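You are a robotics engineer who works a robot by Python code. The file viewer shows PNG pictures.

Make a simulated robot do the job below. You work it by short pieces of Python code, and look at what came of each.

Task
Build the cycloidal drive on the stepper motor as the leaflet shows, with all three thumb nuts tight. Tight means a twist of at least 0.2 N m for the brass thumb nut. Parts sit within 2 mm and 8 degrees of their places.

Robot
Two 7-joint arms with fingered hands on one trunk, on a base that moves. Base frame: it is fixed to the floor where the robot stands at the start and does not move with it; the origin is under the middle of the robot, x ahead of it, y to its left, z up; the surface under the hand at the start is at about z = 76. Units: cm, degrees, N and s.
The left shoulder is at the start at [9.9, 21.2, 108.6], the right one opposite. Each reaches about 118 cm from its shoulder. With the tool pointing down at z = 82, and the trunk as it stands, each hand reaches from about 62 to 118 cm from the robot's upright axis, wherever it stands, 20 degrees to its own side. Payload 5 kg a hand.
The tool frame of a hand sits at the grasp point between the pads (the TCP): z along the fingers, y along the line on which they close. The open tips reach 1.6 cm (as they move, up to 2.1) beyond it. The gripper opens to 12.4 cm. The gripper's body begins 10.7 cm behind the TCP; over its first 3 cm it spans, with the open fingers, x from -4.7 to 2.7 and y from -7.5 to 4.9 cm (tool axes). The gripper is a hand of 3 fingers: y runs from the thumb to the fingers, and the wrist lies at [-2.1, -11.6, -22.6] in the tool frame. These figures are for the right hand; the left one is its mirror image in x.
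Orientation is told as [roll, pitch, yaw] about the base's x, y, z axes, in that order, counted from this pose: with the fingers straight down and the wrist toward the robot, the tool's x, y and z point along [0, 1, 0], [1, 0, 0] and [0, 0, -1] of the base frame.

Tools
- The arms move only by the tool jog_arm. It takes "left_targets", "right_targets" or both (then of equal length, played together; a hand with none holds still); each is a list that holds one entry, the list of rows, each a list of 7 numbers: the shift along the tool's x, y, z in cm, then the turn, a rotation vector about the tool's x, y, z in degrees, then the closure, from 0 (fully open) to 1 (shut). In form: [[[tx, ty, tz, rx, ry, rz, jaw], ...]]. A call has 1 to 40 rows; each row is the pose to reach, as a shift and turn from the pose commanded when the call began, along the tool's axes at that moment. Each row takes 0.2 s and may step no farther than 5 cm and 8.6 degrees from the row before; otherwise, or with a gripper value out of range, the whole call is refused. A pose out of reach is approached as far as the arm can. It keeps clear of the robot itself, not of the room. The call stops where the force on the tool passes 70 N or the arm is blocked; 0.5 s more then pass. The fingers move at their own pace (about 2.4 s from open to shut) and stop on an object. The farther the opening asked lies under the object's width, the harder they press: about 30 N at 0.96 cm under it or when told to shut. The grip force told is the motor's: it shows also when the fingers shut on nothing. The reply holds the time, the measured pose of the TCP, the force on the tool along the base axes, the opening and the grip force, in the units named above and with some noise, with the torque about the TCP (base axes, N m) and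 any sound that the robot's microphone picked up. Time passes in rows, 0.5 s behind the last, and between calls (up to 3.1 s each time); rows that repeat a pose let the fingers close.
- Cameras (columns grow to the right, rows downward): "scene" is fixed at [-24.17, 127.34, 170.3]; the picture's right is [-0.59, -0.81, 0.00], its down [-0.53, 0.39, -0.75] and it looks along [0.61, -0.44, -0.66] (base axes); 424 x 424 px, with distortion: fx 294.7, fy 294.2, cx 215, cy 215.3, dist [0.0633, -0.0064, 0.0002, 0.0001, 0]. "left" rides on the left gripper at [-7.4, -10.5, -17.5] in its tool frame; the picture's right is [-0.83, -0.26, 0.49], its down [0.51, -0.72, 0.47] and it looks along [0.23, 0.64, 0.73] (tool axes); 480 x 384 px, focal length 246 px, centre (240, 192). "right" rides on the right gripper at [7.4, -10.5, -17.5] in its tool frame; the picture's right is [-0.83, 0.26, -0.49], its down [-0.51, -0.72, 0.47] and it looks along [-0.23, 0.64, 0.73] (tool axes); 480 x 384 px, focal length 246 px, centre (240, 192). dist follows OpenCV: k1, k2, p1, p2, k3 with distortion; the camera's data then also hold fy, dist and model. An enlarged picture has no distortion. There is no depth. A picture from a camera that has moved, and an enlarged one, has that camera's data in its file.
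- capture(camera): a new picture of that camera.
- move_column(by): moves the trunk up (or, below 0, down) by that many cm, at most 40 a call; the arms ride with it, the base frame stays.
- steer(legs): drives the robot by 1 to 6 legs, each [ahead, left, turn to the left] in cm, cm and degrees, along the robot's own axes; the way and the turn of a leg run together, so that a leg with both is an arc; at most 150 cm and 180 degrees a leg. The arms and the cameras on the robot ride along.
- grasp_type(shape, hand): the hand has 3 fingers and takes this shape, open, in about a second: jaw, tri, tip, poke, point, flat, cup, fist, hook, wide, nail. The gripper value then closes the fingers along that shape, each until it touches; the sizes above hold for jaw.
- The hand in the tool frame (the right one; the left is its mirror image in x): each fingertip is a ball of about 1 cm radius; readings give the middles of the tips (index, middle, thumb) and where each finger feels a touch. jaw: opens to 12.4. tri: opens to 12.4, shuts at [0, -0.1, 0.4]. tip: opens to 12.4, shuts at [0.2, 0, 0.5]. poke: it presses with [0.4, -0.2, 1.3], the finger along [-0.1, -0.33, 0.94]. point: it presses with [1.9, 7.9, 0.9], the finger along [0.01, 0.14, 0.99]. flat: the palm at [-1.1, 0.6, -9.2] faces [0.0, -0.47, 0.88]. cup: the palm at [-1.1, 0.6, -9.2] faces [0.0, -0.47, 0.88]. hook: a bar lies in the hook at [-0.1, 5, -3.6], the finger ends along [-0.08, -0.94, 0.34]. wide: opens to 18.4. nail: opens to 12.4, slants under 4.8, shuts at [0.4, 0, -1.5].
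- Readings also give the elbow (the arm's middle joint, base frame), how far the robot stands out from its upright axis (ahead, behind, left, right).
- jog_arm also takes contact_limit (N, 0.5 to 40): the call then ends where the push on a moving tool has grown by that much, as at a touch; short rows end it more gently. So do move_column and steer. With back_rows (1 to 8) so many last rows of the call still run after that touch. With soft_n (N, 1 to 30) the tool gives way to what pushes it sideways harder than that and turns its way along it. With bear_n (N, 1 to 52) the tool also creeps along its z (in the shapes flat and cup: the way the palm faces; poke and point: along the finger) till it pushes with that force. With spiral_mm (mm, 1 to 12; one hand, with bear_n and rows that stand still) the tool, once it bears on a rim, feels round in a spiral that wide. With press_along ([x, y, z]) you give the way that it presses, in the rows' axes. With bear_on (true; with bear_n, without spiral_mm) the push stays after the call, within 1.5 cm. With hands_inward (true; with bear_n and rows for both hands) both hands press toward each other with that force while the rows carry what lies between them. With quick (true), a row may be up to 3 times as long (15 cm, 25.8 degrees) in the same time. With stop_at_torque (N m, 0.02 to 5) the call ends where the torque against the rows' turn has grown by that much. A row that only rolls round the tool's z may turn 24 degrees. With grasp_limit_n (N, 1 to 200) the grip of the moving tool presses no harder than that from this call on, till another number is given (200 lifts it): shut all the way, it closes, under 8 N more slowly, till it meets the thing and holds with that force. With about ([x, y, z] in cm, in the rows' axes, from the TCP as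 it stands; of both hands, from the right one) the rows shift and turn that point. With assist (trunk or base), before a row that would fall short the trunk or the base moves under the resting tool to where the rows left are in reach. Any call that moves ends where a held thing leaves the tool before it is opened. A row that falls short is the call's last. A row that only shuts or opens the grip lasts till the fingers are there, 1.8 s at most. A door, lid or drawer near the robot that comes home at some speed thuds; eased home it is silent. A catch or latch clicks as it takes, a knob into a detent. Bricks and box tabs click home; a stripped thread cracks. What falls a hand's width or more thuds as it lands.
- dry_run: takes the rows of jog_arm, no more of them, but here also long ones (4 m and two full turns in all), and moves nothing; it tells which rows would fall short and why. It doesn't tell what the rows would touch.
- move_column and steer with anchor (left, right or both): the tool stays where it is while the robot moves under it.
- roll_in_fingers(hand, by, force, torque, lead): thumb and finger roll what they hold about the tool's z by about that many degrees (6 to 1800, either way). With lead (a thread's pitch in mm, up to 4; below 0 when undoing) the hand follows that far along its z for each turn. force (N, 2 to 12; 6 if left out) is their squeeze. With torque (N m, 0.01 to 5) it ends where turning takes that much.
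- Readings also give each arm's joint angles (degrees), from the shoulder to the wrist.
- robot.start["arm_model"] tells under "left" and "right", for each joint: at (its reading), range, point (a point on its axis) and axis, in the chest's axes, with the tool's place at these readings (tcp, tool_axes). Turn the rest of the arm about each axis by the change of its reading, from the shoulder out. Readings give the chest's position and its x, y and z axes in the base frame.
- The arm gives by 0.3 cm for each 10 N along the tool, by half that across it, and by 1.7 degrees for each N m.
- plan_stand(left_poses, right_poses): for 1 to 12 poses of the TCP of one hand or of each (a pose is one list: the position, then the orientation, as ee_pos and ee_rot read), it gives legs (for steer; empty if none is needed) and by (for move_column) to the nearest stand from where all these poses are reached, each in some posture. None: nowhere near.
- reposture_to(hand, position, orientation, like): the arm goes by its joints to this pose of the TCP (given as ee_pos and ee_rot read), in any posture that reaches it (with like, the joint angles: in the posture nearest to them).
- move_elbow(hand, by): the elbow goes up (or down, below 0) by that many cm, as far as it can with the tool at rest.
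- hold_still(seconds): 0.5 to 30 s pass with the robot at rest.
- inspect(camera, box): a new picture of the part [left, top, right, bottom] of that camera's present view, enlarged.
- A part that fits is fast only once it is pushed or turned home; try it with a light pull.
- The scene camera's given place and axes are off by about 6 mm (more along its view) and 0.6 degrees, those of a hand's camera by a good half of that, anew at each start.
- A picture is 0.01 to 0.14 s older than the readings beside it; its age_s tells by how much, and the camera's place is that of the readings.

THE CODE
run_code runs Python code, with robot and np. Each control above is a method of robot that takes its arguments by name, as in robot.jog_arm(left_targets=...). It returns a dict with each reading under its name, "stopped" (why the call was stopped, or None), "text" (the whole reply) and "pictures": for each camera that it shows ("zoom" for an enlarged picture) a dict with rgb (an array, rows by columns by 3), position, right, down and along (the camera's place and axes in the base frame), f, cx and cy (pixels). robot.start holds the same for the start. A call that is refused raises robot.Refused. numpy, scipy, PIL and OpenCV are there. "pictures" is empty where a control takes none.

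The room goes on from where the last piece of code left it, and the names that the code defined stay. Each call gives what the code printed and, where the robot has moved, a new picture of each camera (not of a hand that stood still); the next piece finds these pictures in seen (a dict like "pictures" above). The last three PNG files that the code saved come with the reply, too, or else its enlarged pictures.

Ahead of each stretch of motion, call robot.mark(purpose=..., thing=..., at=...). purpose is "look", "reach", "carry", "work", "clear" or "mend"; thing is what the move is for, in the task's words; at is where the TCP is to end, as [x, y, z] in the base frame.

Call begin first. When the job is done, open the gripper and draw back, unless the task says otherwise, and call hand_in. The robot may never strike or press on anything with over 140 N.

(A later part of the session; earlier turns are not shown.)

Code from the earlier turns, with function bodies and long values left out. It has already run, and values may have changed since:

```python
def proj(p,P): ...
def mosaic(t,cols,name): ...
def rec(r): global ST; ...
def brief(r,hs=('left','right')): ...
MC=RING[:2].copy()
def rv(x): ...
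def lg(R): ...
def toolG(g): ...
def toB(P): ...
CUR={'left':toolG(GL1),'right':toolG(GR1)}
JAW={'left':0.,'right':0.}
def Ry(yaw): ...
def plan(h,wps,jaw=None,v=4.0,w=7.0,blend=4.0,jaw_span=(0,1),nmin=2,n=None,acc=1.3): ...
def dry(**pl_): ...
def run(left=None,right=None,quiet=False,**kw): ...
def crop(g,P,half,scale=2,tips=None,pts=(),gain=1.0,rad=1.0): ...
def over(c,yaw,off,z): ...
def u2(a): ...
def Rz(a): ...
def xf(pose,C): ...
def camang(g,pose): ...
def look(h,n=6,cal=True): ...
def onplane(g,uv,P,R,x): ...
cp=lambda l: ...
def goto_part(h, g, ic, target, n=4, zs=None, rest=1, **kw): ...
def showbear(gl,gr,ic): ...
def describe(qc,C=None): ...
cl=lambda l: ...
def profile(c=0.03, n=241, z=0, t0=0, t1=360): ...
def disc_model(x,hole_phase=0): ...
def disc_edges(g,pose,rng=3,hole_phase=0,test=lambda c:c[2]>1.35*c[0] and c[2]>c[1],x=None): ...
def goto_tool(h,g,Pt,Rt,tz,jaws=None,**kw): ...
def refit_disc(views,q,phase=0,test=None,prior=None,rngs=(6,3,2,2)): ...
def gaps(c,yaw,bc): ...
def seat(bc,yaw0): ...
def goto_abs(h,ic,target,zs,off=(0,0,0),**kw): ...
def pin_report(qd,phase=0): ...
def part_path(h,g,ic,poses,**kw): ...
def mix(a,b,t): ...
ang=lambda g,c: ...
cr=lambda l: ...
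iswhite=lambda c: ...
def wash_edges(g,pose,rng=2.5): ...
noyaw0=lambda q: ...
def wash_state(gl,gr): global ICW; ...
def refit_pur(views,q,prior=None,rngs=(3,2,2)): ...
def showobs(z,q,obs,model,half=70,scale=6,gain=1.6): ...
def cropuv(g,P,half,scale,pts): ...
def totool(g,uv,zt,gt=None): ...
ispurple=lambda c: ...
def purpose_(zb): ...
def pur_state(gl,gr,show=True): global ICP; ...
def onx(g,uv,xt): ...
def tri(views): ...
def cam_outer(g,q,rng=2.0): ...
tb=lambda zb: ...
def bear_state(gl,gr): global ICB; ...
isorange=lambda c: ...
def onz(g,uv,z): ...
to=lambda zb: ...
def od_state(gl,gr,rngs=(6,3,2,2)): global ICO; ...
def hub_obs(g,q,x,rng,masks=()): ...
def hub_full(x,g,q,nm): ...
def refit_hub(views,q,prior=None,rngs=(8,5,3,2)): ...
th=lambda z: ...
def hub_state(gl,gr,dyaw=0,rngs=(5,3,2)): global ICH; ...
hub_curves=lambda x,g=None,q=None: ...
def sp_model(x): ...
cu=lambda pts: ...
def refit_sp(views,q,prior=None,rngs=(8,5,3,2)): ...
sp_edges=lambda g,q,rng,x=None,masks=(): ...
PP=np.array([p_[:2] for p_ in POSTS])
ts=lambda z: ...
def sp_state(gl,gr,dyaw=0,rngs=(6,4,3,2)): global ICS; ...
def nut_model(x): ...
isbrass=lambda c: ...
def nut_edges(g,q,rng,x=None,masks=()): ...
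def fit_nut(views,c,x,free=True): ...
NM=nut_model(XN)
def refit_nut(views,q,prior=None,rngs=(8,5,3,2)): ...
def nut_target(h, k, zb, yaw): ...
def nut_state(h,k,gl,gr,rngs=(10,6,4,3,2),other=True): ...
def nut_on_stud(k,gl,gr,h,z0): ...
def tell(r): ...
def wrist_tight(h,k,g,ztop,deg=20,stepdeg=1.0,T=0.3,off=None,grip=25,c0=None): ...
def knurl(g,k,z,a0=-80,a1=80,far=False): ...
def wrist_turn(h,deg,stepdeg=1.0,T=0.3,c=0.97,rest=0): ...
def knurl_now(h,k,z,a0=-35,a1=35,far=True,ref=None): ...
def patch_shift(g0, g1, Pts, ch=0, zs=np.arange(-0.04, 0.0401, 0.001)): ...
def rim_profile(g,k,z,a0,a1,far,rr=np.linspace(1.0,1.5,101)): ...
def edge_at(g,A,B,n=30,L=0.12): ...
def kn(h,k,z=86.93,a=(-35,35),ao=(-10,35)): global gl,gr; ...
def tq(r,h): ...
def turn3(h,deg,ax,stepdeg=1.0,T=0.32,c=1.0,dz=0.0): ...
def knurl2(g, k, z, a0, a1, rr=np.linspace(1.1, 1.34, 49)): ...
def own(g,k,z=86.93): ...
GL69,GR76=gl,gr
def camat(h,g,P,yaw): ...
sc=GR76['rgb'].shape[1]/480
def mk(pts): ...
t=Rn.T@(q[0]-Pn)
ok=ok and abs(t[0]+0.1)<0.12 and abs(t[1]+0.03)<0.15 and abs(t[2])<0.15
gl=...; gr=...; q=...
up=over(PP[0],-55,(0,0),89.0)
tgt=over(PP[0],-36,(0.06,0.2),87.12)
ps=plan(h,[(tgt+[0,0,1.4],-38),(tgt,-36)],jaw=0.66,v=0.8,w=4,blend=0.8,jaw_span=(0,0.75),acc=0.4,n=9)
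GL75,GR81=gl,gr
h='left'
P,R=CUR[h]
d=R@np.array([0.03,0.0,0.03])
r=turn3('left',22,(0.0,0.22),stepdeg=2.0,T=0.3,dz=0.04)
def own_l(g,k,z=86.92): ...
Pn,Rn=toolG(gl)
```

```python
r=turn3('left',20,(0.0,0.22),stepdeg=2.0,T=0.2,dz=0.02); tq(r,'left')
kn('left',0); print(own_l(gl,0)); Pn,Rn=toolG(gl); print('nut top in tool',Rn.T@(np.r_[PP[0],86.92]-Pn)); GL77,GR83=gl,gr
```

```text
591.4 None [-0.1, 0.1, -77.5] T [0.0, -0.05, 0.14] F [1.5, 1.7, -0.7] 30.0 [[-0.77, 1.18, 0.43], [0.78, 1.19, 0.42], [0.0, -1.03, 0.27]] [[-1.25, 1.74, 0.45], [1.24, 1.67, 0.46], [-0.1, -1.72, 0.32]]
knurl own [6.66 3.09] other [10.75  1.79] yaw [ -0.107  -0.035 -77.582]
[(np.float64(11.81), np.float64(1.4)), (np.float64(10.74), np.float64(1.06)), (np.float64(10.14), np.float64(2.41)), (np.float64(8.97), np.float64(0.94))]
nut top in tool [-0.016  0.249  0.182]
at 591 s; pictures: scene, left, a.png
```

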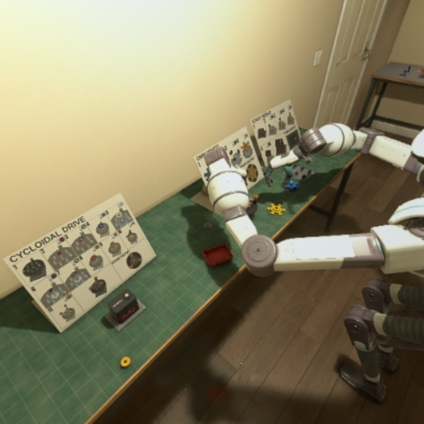

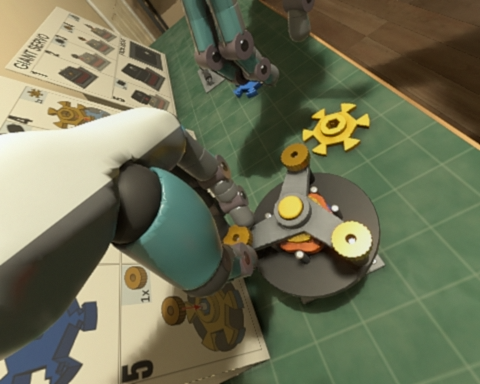

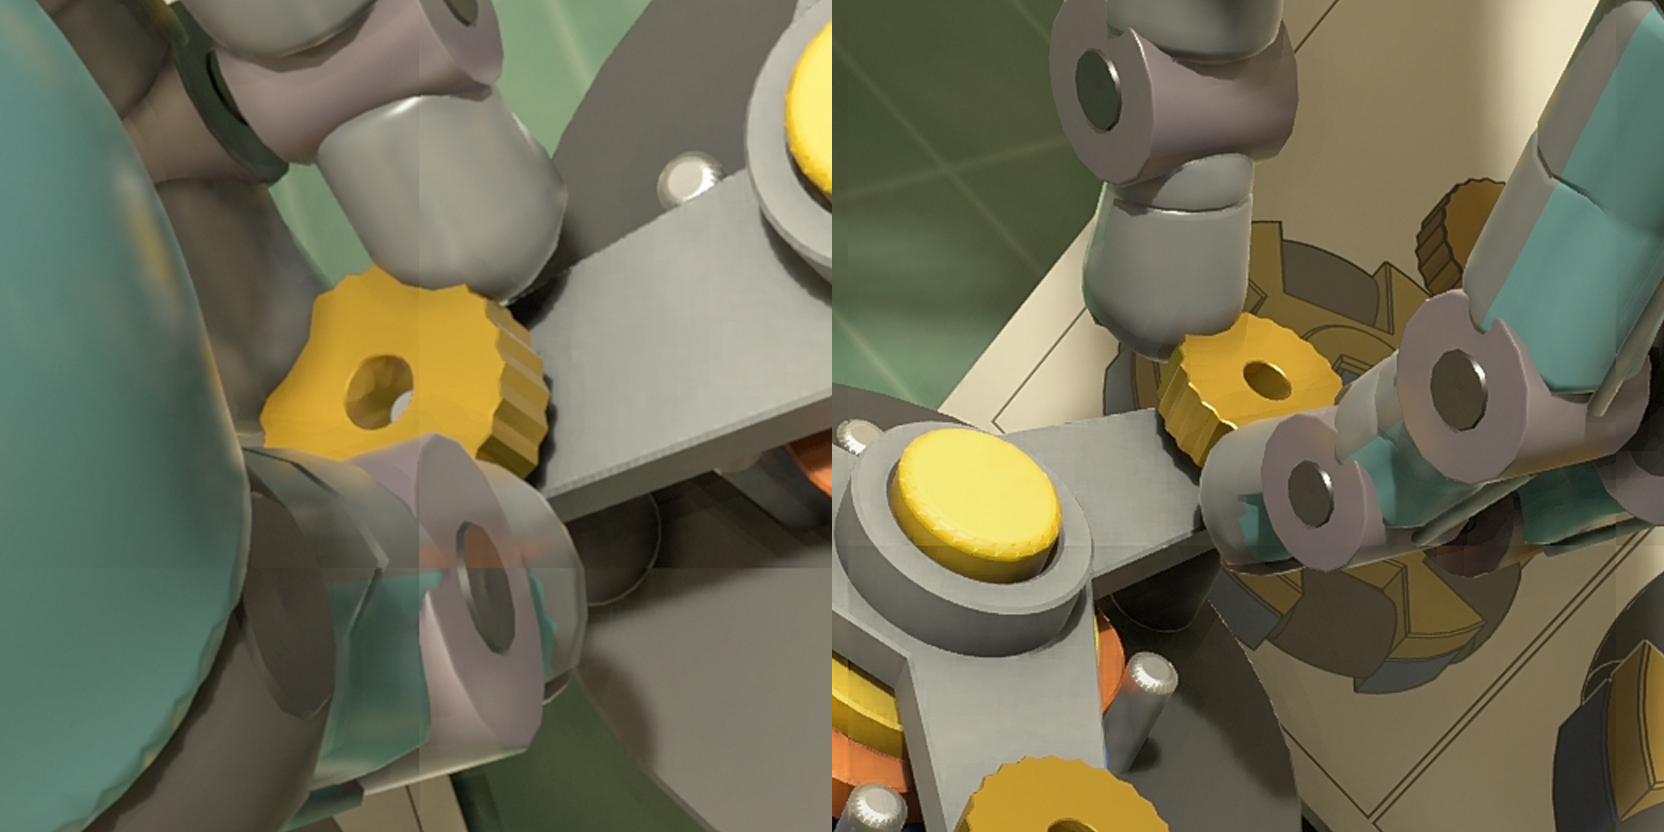

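```python
def regrip(h,deg,ax,step=8.0,copen=0.73):
    P,R=CUR[h]; A=P+R@np.array([ax[0],ax[1],0]); ps=[(P,R,0.8),(P,R,copen),(P,R,copen)]
    n=int(np.ceil(deg/step))+1; u=np.cumsum(np.r_[0.5,np.ones(n-2),0.5]); u=u/u[-1]
    for a in u*deg: Q=Rz(a); ps.append((A+Q@(P-A),Q@R,copen))
    Pe,Re,_=ps[-1]
    ps+=[(Pe,Re,c) for c in (0.76,0.8,0.85,1.0,1.0)]
    return run(**{h:ps},grasp_limit_n=60,quiet=True)
r=regrip('left',42,(0.0,0.22)); tq(r,'left')
r=turn3('left',32,(0.0,0.22),stepdeg=2.0,T=0.3,dz=0.02); tq(r,'left')
kn('left',0); print(own_l(gl,0)); Pn,Rn=toolG(gl); print('nut top in tool',Rn.T@(np.r_[PP[0],86.92]-Pn)); GL78,GR84=gl,gr
```

```text
596.6 None [0.2, 0.0, -35.9] T [0.02, 0.0, 0.06] F [-3.2, 1.4, 1.6] 29.8 [[-0.81, 1.16, 0.45], [0.81, 1.23, 0.37], [-0.11, -1.02, 0.39]] [[-1.21, 1.84, 0.42], [1.24, 1.67, 0.46], [-0.08, -1.71, 0.16]]
601.3 None [0.1, -0.1, -67.2] T [0.12, 0.05, 0.18] F [-0.6, 4.7, 3.5] 30.4 [[-0.64, 1.41, 0.37], [0.76, 1.2, 0.52], [-0.02, -0.88, 0.34]] [[-1.24, 1.99, 0.42], [1.3, 1.55, 0.26], [0.05, -1.6, 0.22]]
knurl own [10.36  1.67] other [8.92 1.98] yaw [  0.194  -0.015 -67.264]
[(np.float64(7.21), np.float64(0.46)), (np.float64(9.28), np.float64(1.63)), (np.float64(8.67), np.float64(2.78)), (np.float64(8.56), np.float64(1.11))]
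nut top in tool [-0.081  0.334  0.402]
at 601 s; pictures: scene, left, a.png
```

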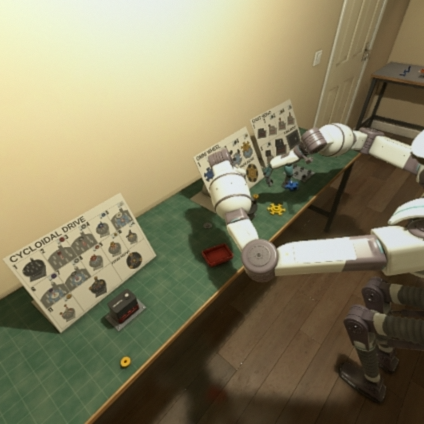

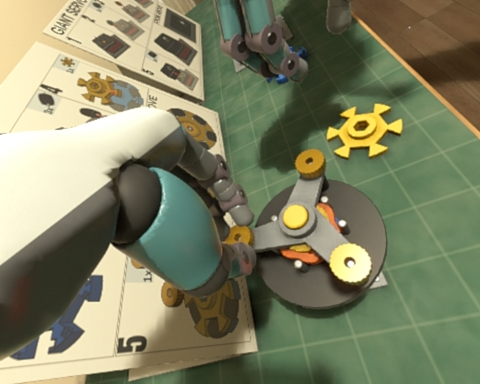

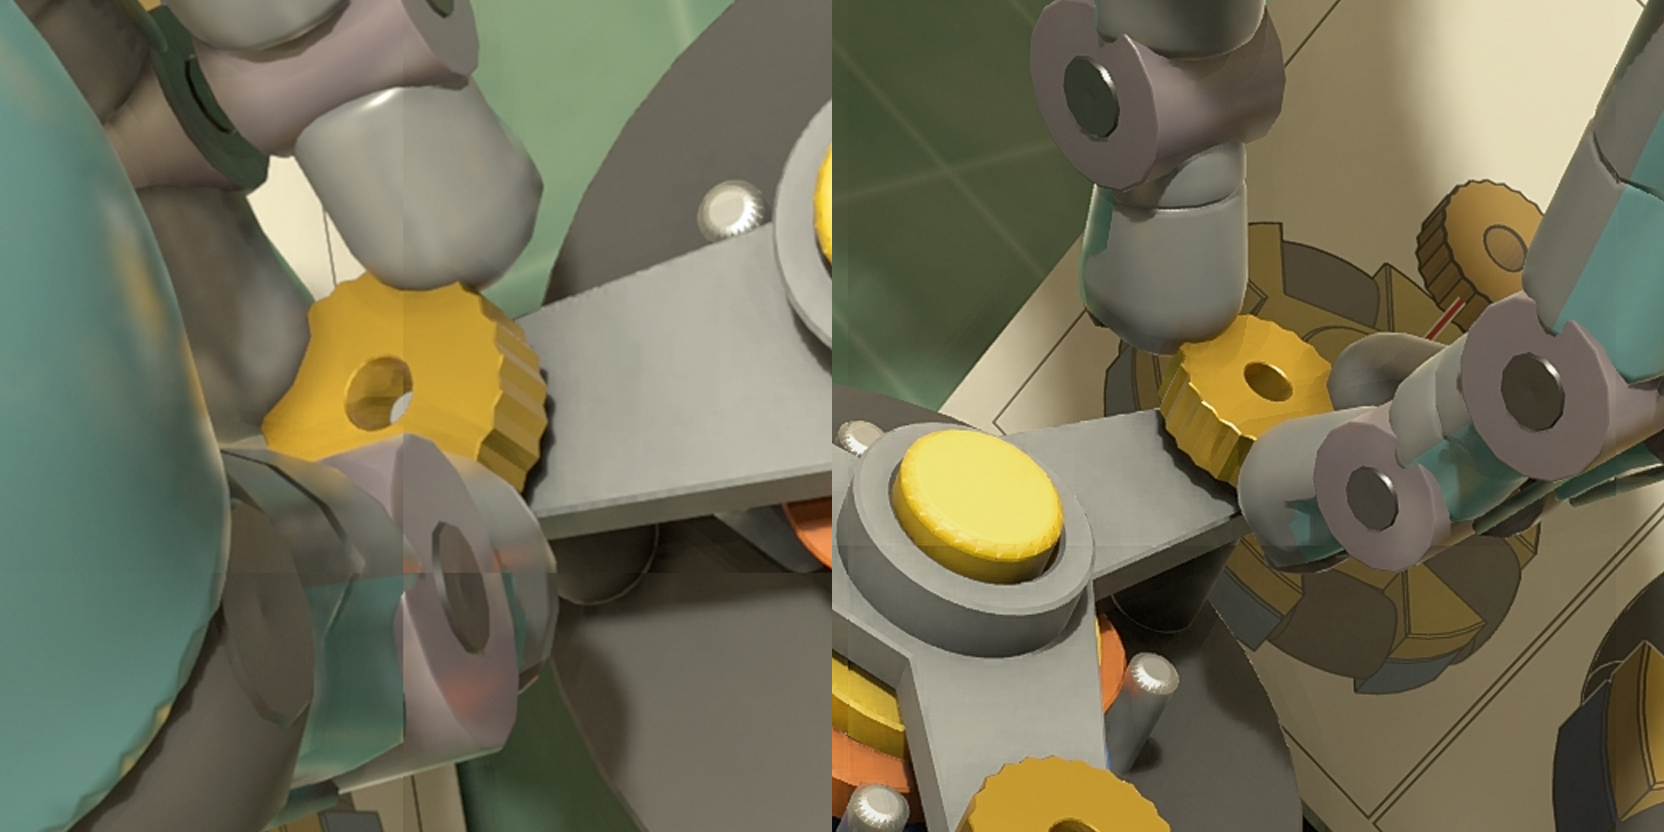

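```python
h='left'; P,R=CUR[h]; print('commanded',P,'real',Pn)
def regrip_to(h,k,yaw,off,z,step=8.0,copen=0.73):
    P,R=CUR[h]; A=np.r_[PP[k],0]; o0=R.T@(A-P); ps=[(P,R,0.8),(P,R,copen),(P,R,copen)]
    deg=np.degrees(np.linalg.norm(lg(Ry(yaw)@R.T))); n=int(np.ceil(deg/step))+1; u=np.cumsum(np.r_[0.5,np.ones(n-2),0.5]); u=u/u[-1]
    Pe=over(PP[k],yaw,off,z)
    for t in u: ps.append((P+(Pe-P)*t,rv(lg(Ry(yaw)@R.T)*t)@R,copen))
    Pe,Re,_=ps[-1]
    ps+=[(Pe,Re,c) for c in (0.76,0.8,0.85,1.0,1.0)]
    return run(**{h:ps},grasp_limit_n=60,quiet=True)
r=regrip_to('left',0,-39,(-0.02,0.24),86.92); tq(r,'left')
kn('left',0); print(own_l(gl,0)); Pn,Rn=toolG(gl); print('nut top in tool',Rn.T@(np.r_[PP[0],86.905]-Pn)); GL79,GR85=gl,gr
```

```text
commanded [60.305 53.369 87.176] real [60.352 53.511 87.323]
607.1 None [-0.1, -0.3, -39.0] T [0.0, -0.01, -0.06] F [-2.2, 1.1, 0.2] 30.1 [[-0.67, 1.27, 0.44], [0.83, 1.21, 0.39], [-0.03, -0.89, 0.33]] [[-1.24, 1.71, 0.45], [1.39, 1.72, 0.37], [0.0, -1.57, 0.3]]
knurl own [11.52  3.67] other [10.38  1.73] yaw [ -0.085  -0.238 -39.095]
[(np.float64(7.07), np.float64(1.67)), (np.float64(8.81), np.float64(1.74)), (np.float64(10.12), np.float64(3.17)), (np.float64(10.91), np.float64(1.8))]
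nut top in tool [0.032 0.293 0.009]
at 607 s; pictures: scene, left, a.png
```

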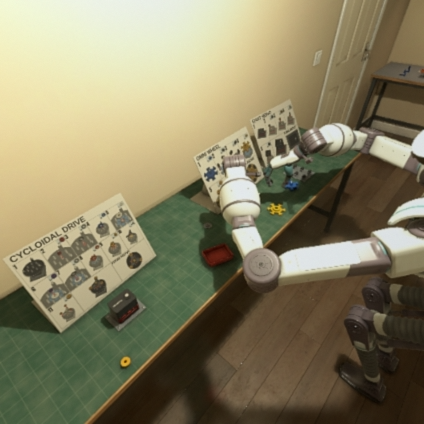

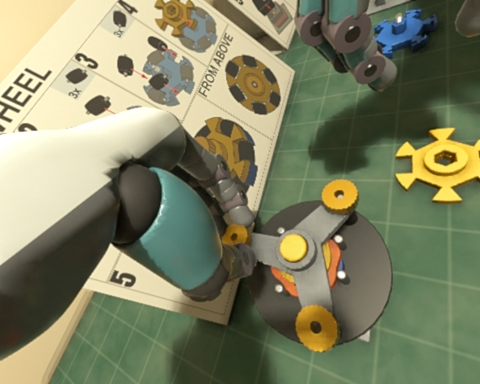

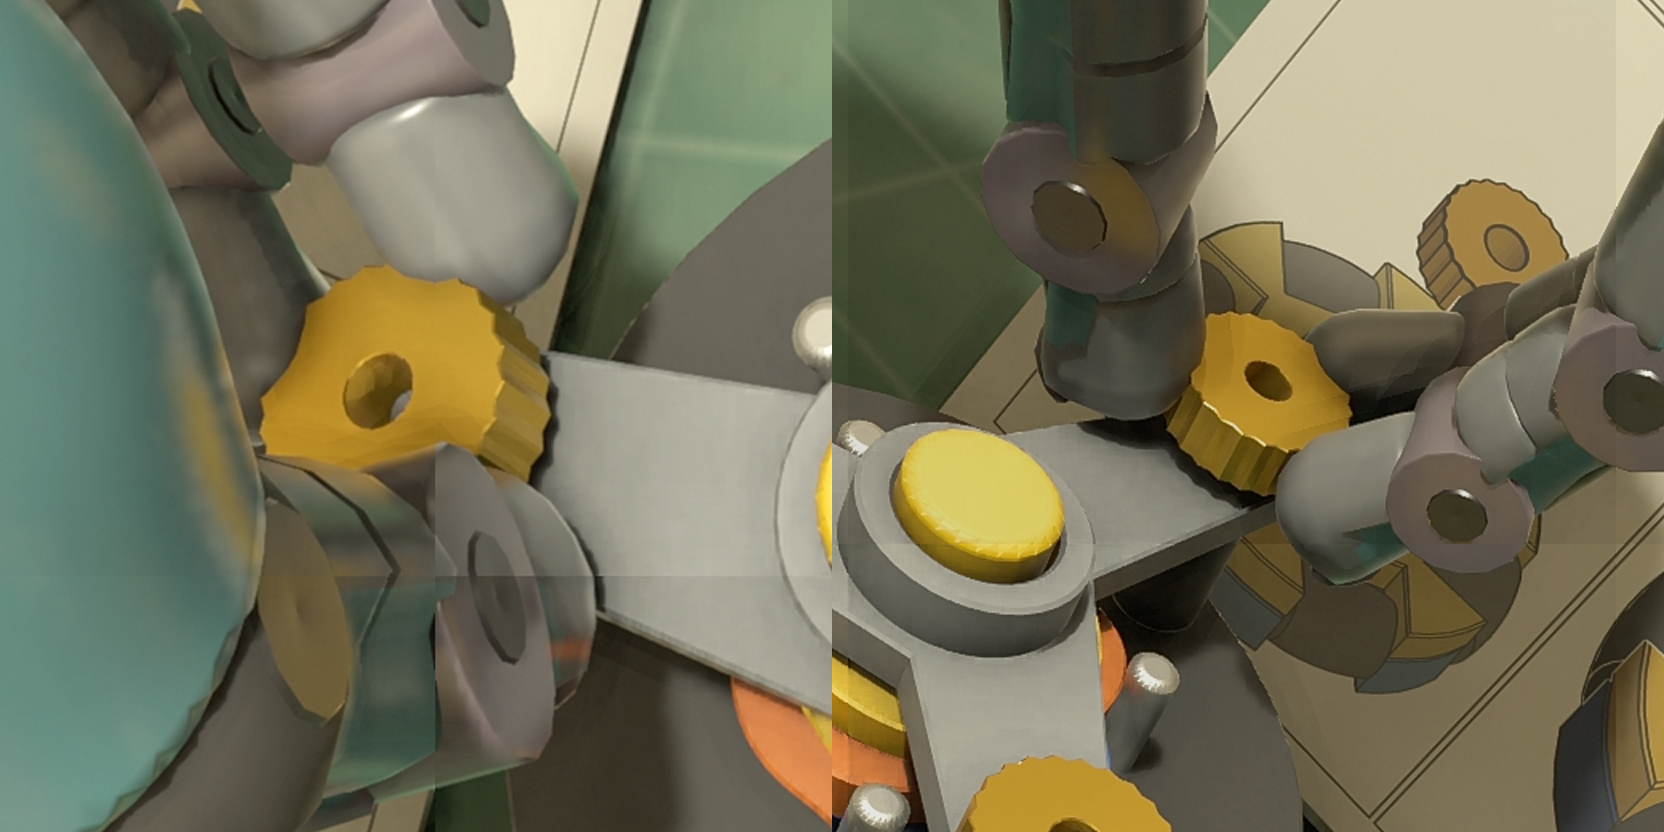

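```python
r=turn3('left',21,(0.0,0.26),stepdeg=1.5,T=0.38,dz=-0.01); tq(r,'left')
kn('left',0); print(own_l(gl,0)); Pn,Rn=toolG(gl); print('nut top in tool',Rn.T@(np.r_[PP[0],86.905]-Pn)); GL80,GR86=gl,gr
```

```text
611.2 None [0.1, 0.1, -59.6] T [-0.02, 0.0, 0.23] F [0.4, 0.3, 2.0] 30.1 [[-0.8, 1.36, 0.43], [0.78, 1.31, 0.39], [-0.07, -0.96, 0.4]] [[-1.16, 1.76, 0.33], [1.36, 1.67, 0.39], [-0.22, -1.53, 0.29]]
knurl own [7.61 2.89] other [14.74  2.38] yaw [ -0.03    0.13  -59.789]
[(np.float64(4.21), np.float64(1.84)), (np.float64(0.04), np.float64(1.55)), (np.float64(13.42), np.float64(2.93)), (np.float64(14.33), np.float64(1.84))]
nut top in tool [-0.076  0.313  0.027]
at 611 s; pictures: scene, left, a.png
```

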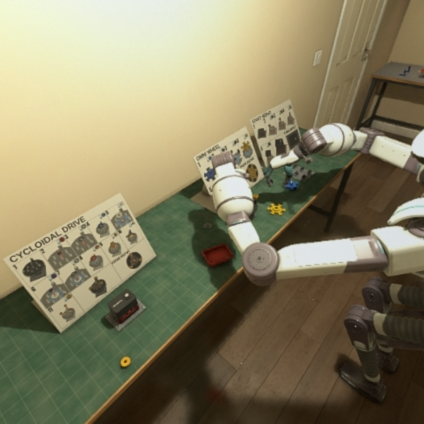

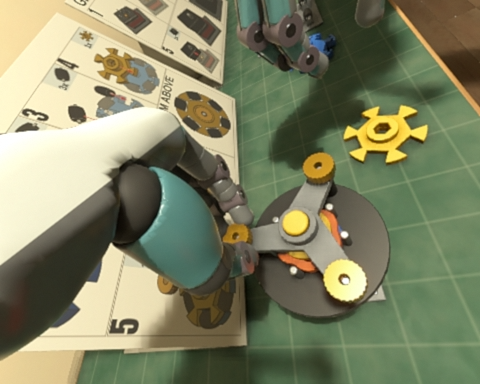

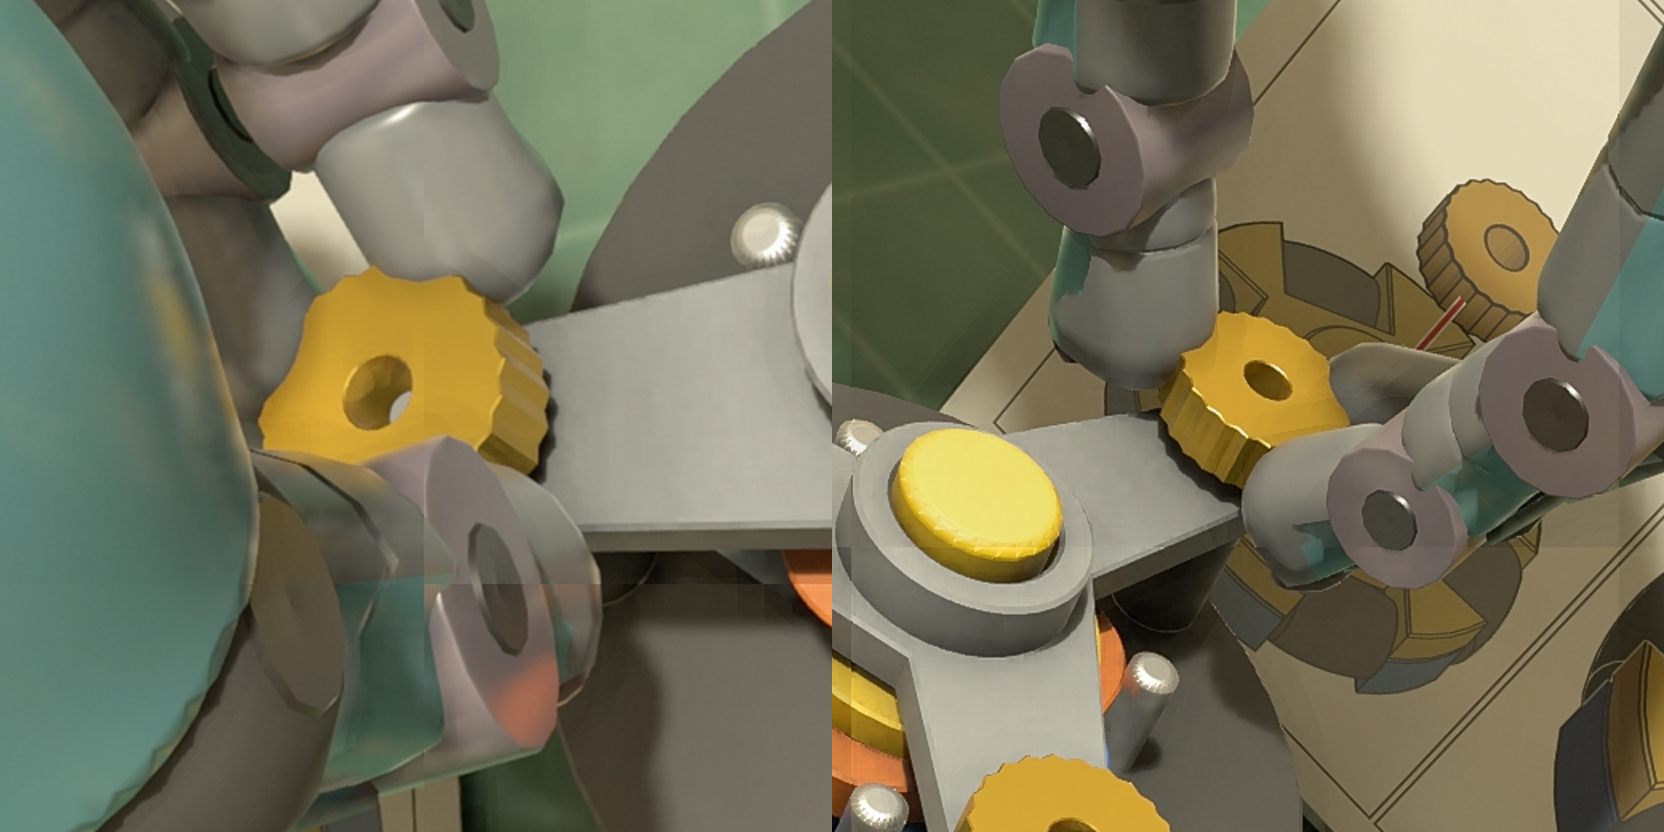

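```python
r=turn3('left',10.5,(0.0,0.26),stepdeg=1.5,T=0.13,dz=-0.01); tq(r,'left')
kn('left',0); print(own_l(gl,0)); Pn,Rn=toolG(gl); print('nut top in tool',Rn.T@(np.r_[PP[0],86.905]-Pn)); GL81,GR87=gl,gr
```

```text
613.0 None [-0.2, -0.1, -69.7] T [-0.03, -0.04, 0.25] F [0.7, 3.4, 3.8] 29.7 [[-0.74, 1.22, 0.48], [0.84, 1.32, 0.44], [0.03, -0.92, 0.33]] [[-1.18, 1.85, 0.52], [1.18, 1.69, 0.31], [0.06, -1.72, 0.36]]
knurl own [10.19  3.18] other [3.74 2.49] yaw [ -0.264  -0.114 -69.789]
[(np.float64(4.44), np.float64(2.27)), (np.float64(3.26), np.float64(1.47)), (np.float64(2.83), np.float64(2.48)), (np.float64(2.98), np.float64(1.7))]
nut top in tool [-0.06   0.287  0.005]
at 613 s; pictures: scene, left, a.png
```

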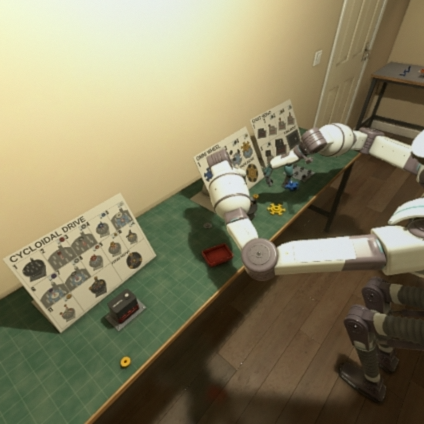

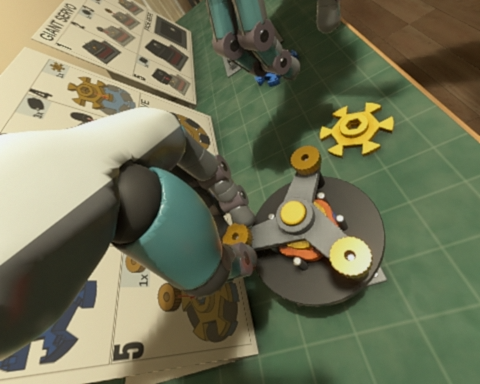

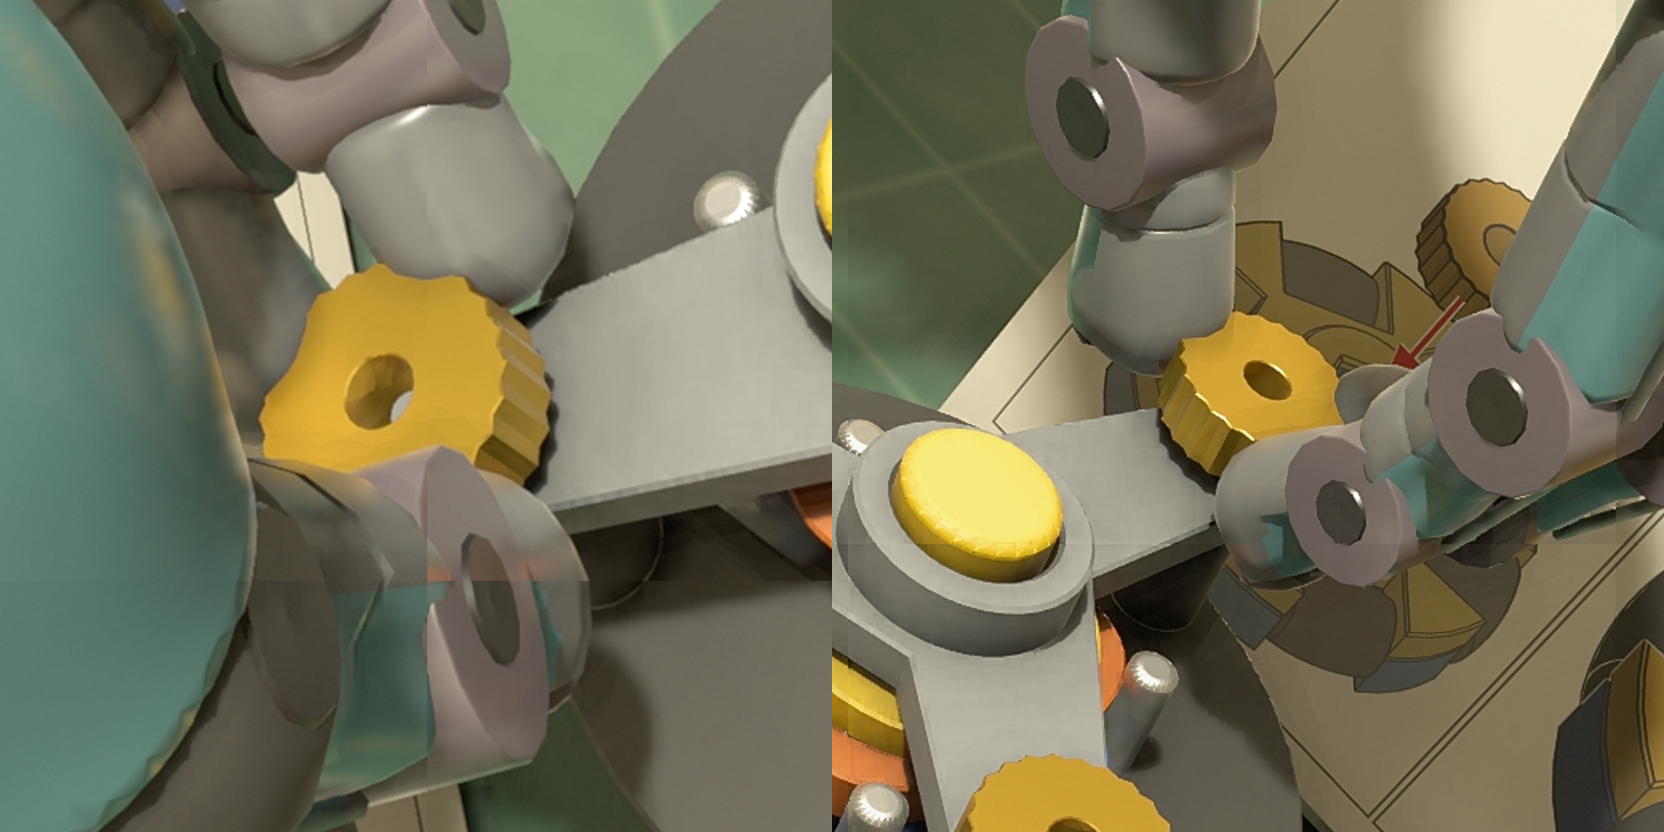

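```python
r=turn3('left',7.5,(0.0,0.26),stepdeg=1.5,T=0.1,dz=0.02); tq(r,'left')
kn('left',0); print(own_l(gl,0)); Pn,Rn=toolG(gl); print('nut top in tool',Rn.T@(np.r_[PP[0],86.905]-Pn)); GL82,GR88=gl,gr
# heights of all three nuts from both cameras
def nut_h(k,views):
    return refit_nut([(g,[]) for g in views],(np.r_[PP[k],86.91],np.eye(3)),prior=lambda q_:np.r_[q_[1][:2,2]*500],rngs=(5,3,2))
for k in (1,2): nut_h(k,(gl,gr))
```

```text
614.4 None [0.0, -0.3, -77.4] T [-0.09, -0.02, 0.3] F [-1.4, 1.2, 1.5] 29.6 [[-0.84, 1.16, 0.52], [0.83, 1.18, 0.38], [0.07, -0.84, 0.27]] [[-1.18, 1.85, 0.52], [1.18, 1.69, 0.31], [0.06, -1.72, 0.36]]
knurl own [2.08 1.35] other [12.52  1.81] yaw [  0.007  -0.274 -77.517]
[(np.float64(12.46), np.float64(2.54)), (np.float64(12.06), np.float64(1.26)), (np.float64(11.68), np.float64(2.54)), (np.float64(11.71), np.float64(1.21))]
nut top in tool [-0.056  0.293  0.01 ]
491 pose [51.799 55.82  86.93 ] rpy [ 0.3 -0.   0. ] axis [-0.001 -0.005  1.   ] sd px 0.64 +- [0.001 0.001 0.001] [0.1 0.1 0.2]
503 pose [53.81  47.044 86.925] rpy [-0.  -0.2 -0. ] axis [-0.003  0.001  1.   ] sd px 1.18 +- [0.002 0.002 0.003] [0.1 0.2 0.3]
at 614 s; pictures: scene, left, a.png
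```

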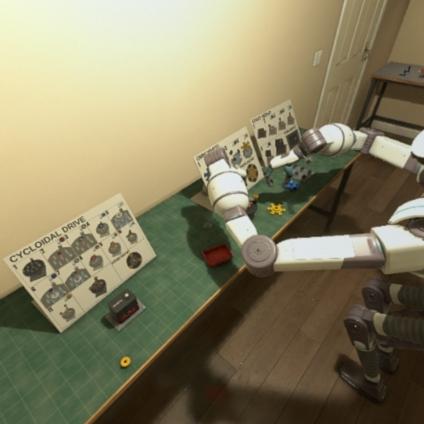

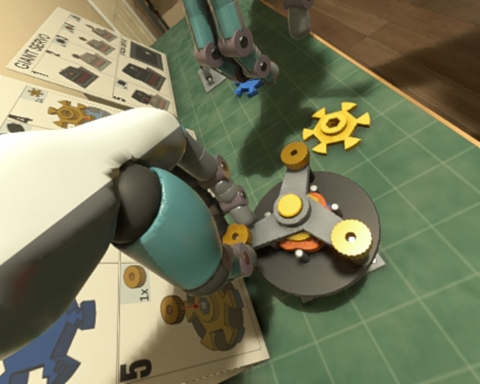

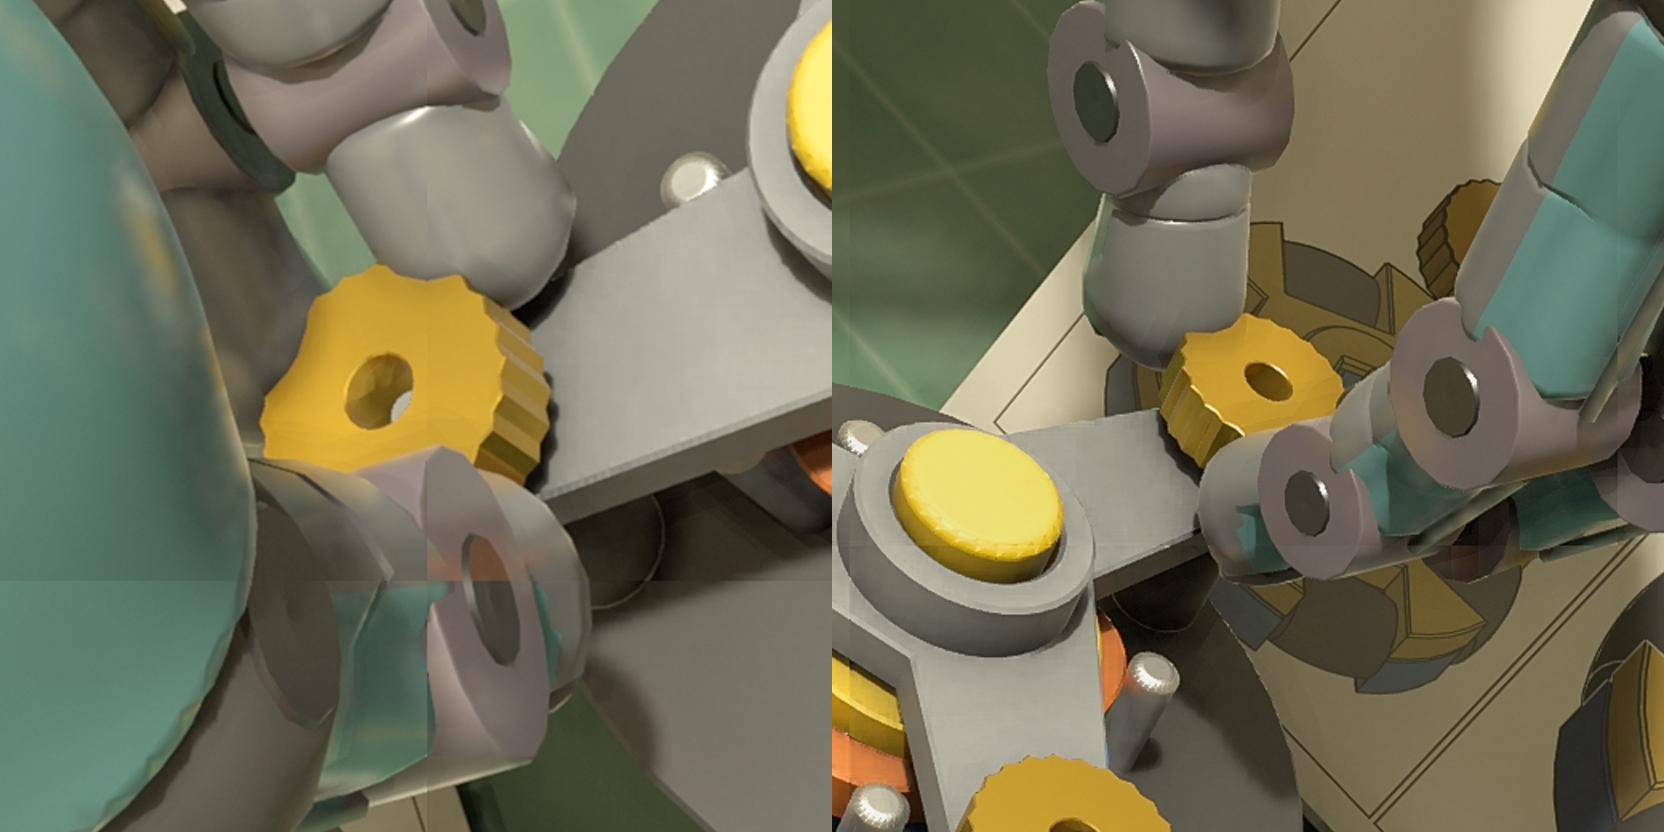

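```python
P,R=CUR['left']
pl=[(P,R,0.78),(P,R,0.72),(P,R,0.69),(P+[0,0,0.5],R,0.68)]
keep=CUR['left']; CUR['left']=(pl[-1][0],R); JAW['left']=0.68
tgt=over(PP[2],-17,(-0.02,0.24),86.95)
pl+=plan('left',[(np.r_[P[:2],90.3],-72),(tgt+[0,0,3.3],-21),(tgt+[0,0,0.9],-17)],jaw=0.66,v=2.2,w=7.5,blend=1.3,acc=0.8)
CUR['left']=keep; JAW['left']=1.0
RF=np.array([49,23,95.])
pr=plan('right',[(RF,45)],jaw=0.3,v=2.5,acc=0.7)
c=camat('right',GR76,RF,45); print('drive in right view',(proj(c,np.r_[MC,85])[0]/sc).round(0),len(pl),len(pr))
n=max(len(pl),len(pr)); dry(left=pl+[pl[-1]]*(n-len(pl)),right=pr+[pr[-1]]*(n-len(pr)))
robot.mark(purpose='reach',thing='first brass thumb nut',at=[float(x) for x in toB(tgt)])
r=run(left=pl,right=pr)
kn('left',2); Pn,Rn=toolG(gl); print('nut top in tool',Rn.T@(np.r_[PP[2],86.92]-Pn)); GL83,GR89=gl,gr
```

```text
drive in right view [170.  91.] 16 9
dry {'left': 16, 'right': 16} ['every row is in reach', 'left fingertips at the last pose, as now bent (base frame): [[54.9, 45.7, 87.3], [55.5, 48.1, 87.5], [51.9, 47.9, 87.5]]', 'right fingertips at the last pose, as now bent (base frame): [[50.2, 26.3, 94.5], [52.1, 24.5, 94.5], [46.8, 21.1, 94.6]]']
t 617.8 stopped: None
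left [53.41, 47.5, 87.95] [-0.1, -0.1, -16.8] F [-0.1, -0.5, 0.0] T [0.0, -0.01, 0.0] w 4.19 g 0.0 [[-1.22, 3.14, 0.59], [1.23, 3.08, 0.54], [-0.02, -3.17, 0.26]]
right [49.01, 23.22, 94.96] [0.0, -0.1, 44.9] F [0.1, 0.1, -0.1] T [-0.01, 0.02, -0.01] w 8.77 g 0.1 [[1.3, 5.31, 0.53], [-1.18, 5.29, 0.53], [-0.01, -5.51, 0.4]]
{"left joints allow a turn about the tool's z of": [200.0, -140.0], "right joints allow a turn about the tool's z of": [130.0, -210.0]}
knurl own [13.16  2.32] other [13.08  2.13] yaw [ -0.039  -0.146 -16.888]
nut top in tool [-0.056  0.298  1.002]
at 618 s; pictures: scene, right, left, a.png
```

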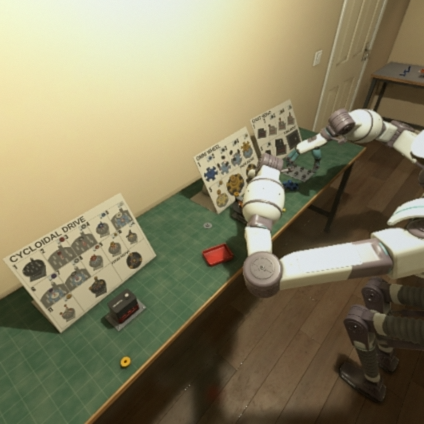

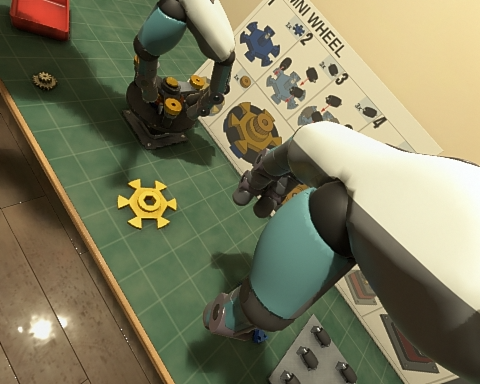

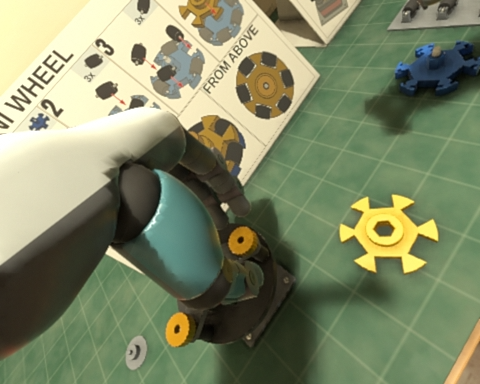

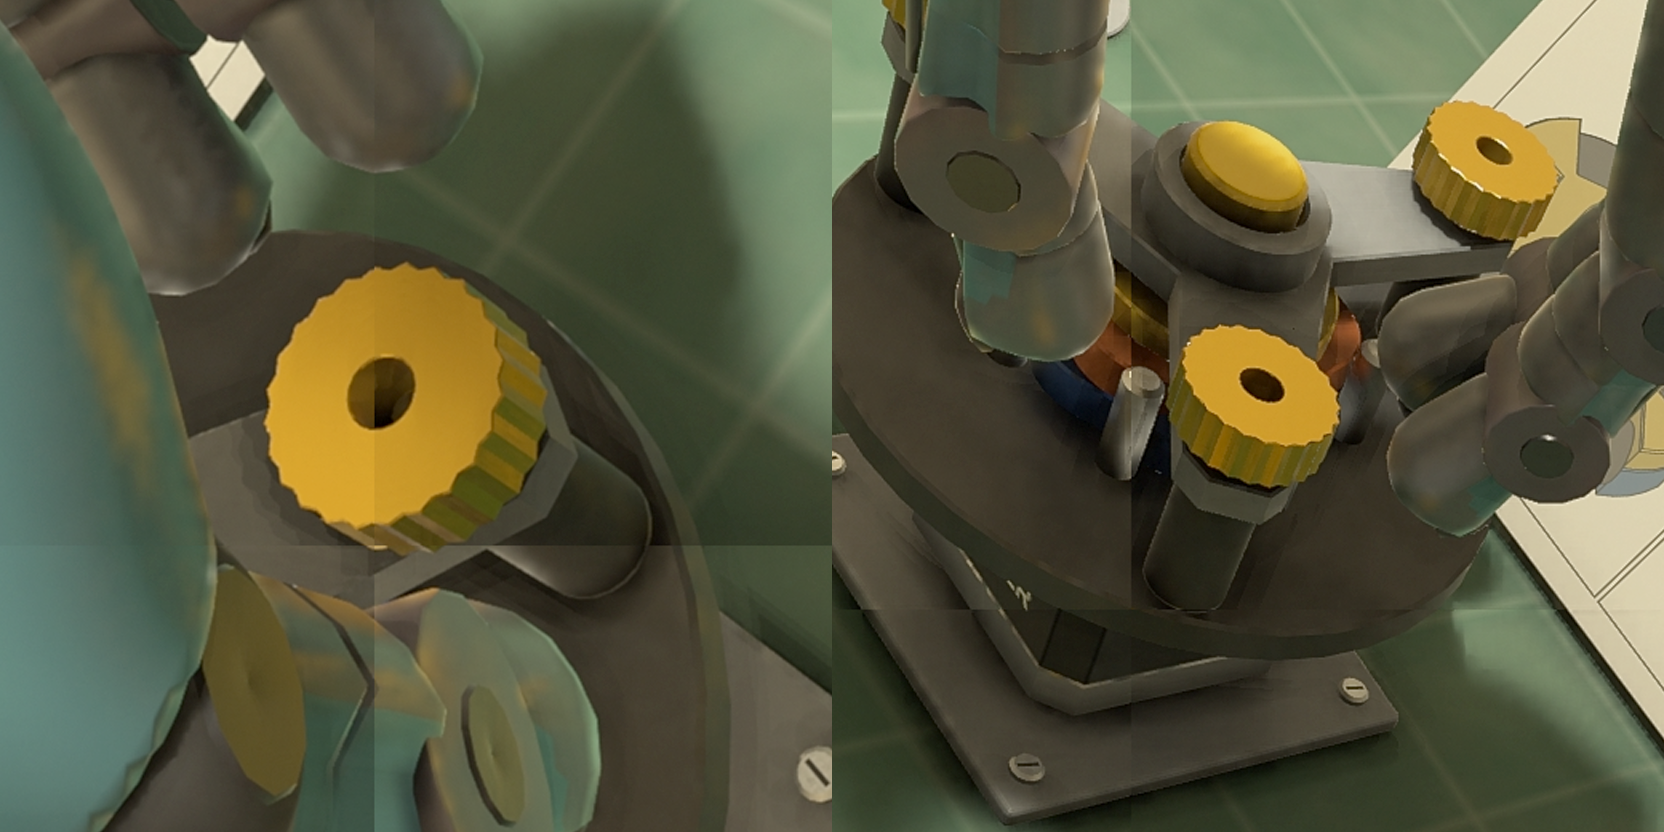

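```python
h='left'; P,R=CUR[h]; tgt=over(PP[2],-21,(-0.02,0.24),86.93)
ps=plan(h,[(tgt,-21)],jaw=0.7,v=0.4,w=2,acc=0.2)
ps+=[(tgt,Ry(-21),c) for c in (0.75,0.8,0.85,1.0,1.0)]
robot.mark(purpose='work',thing='first brass thumb nut',at=[float(x) for x in toB(tgt)])
r=run(left=ps,grasp_limit_n=60,quiet=True); tq(r,'left')
if all(t is not None and t[2]<0.8 for t in r['left_touch']) and np.linalg.norm(r['left_contact_force'])<8:
    r=turn3('left',18,(0.0,0.26),stepdeg=1.5,T=0.36,dz=-0.01); tq(r,'left')
kn('left',2); print(own_l(GL83,2),own_l(gl,2)); Pn,Rn=toolG(gl); print('nut top in tool',Rn.T@(np.r_[PP[2],86.92]-Pn)); GL84,GR90=gl,gr
```

```text
621.6 None [0.1, -0.2, -20.6] T [-0.02, 0.01, -0.03] F [-1.6, 1.4, 1.1] 30.2 [[-0.91, 1.17, 0.42], [0.85, 1.21, 0.3], [-0.07, -0.76, 0.23]] [[-1.22, 1.47, 0.36], [1.25, 1.41, 0.32], [-0.15, -1.29, 0.18]]
624.3 None [0.1, 0.1, -38.4] T [-0.01, -0.01, 0.17] F [-2.4, 5.3, 3.7] 29.6 [[-0.93, 1.15, 0.45], [1.04, 1.09, 0.2], [-0.31, -0.79, 0.17]] [[-1.32, 1.52, 0.37], [1.47, 1.22, 0.3], [-0.52, -1.18, 0.24]]
knurl own [12.18  0.34] other [13.64  2.09] yaw [  0.129  -0.04  -38.487]
[(np.float64(12.62), np.float64(2.19)), (np.float64(12.71), np.float64(1.41)), (np.float64(13.02), np.float64(2.33)), (np.float64(12.06), np.float64(1.85))] [(np.float64(7.33), np.float64(2.3)), (np.float64(13.12), np.float64(0.61)), (np.float64(11.55), np.float64(2.22)), (np.float64(11.36), np.float64(1.94))]
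nut top in tool [-0.02   0.381  0.099]
at 624 s; pictures: scene, left, a.png
```

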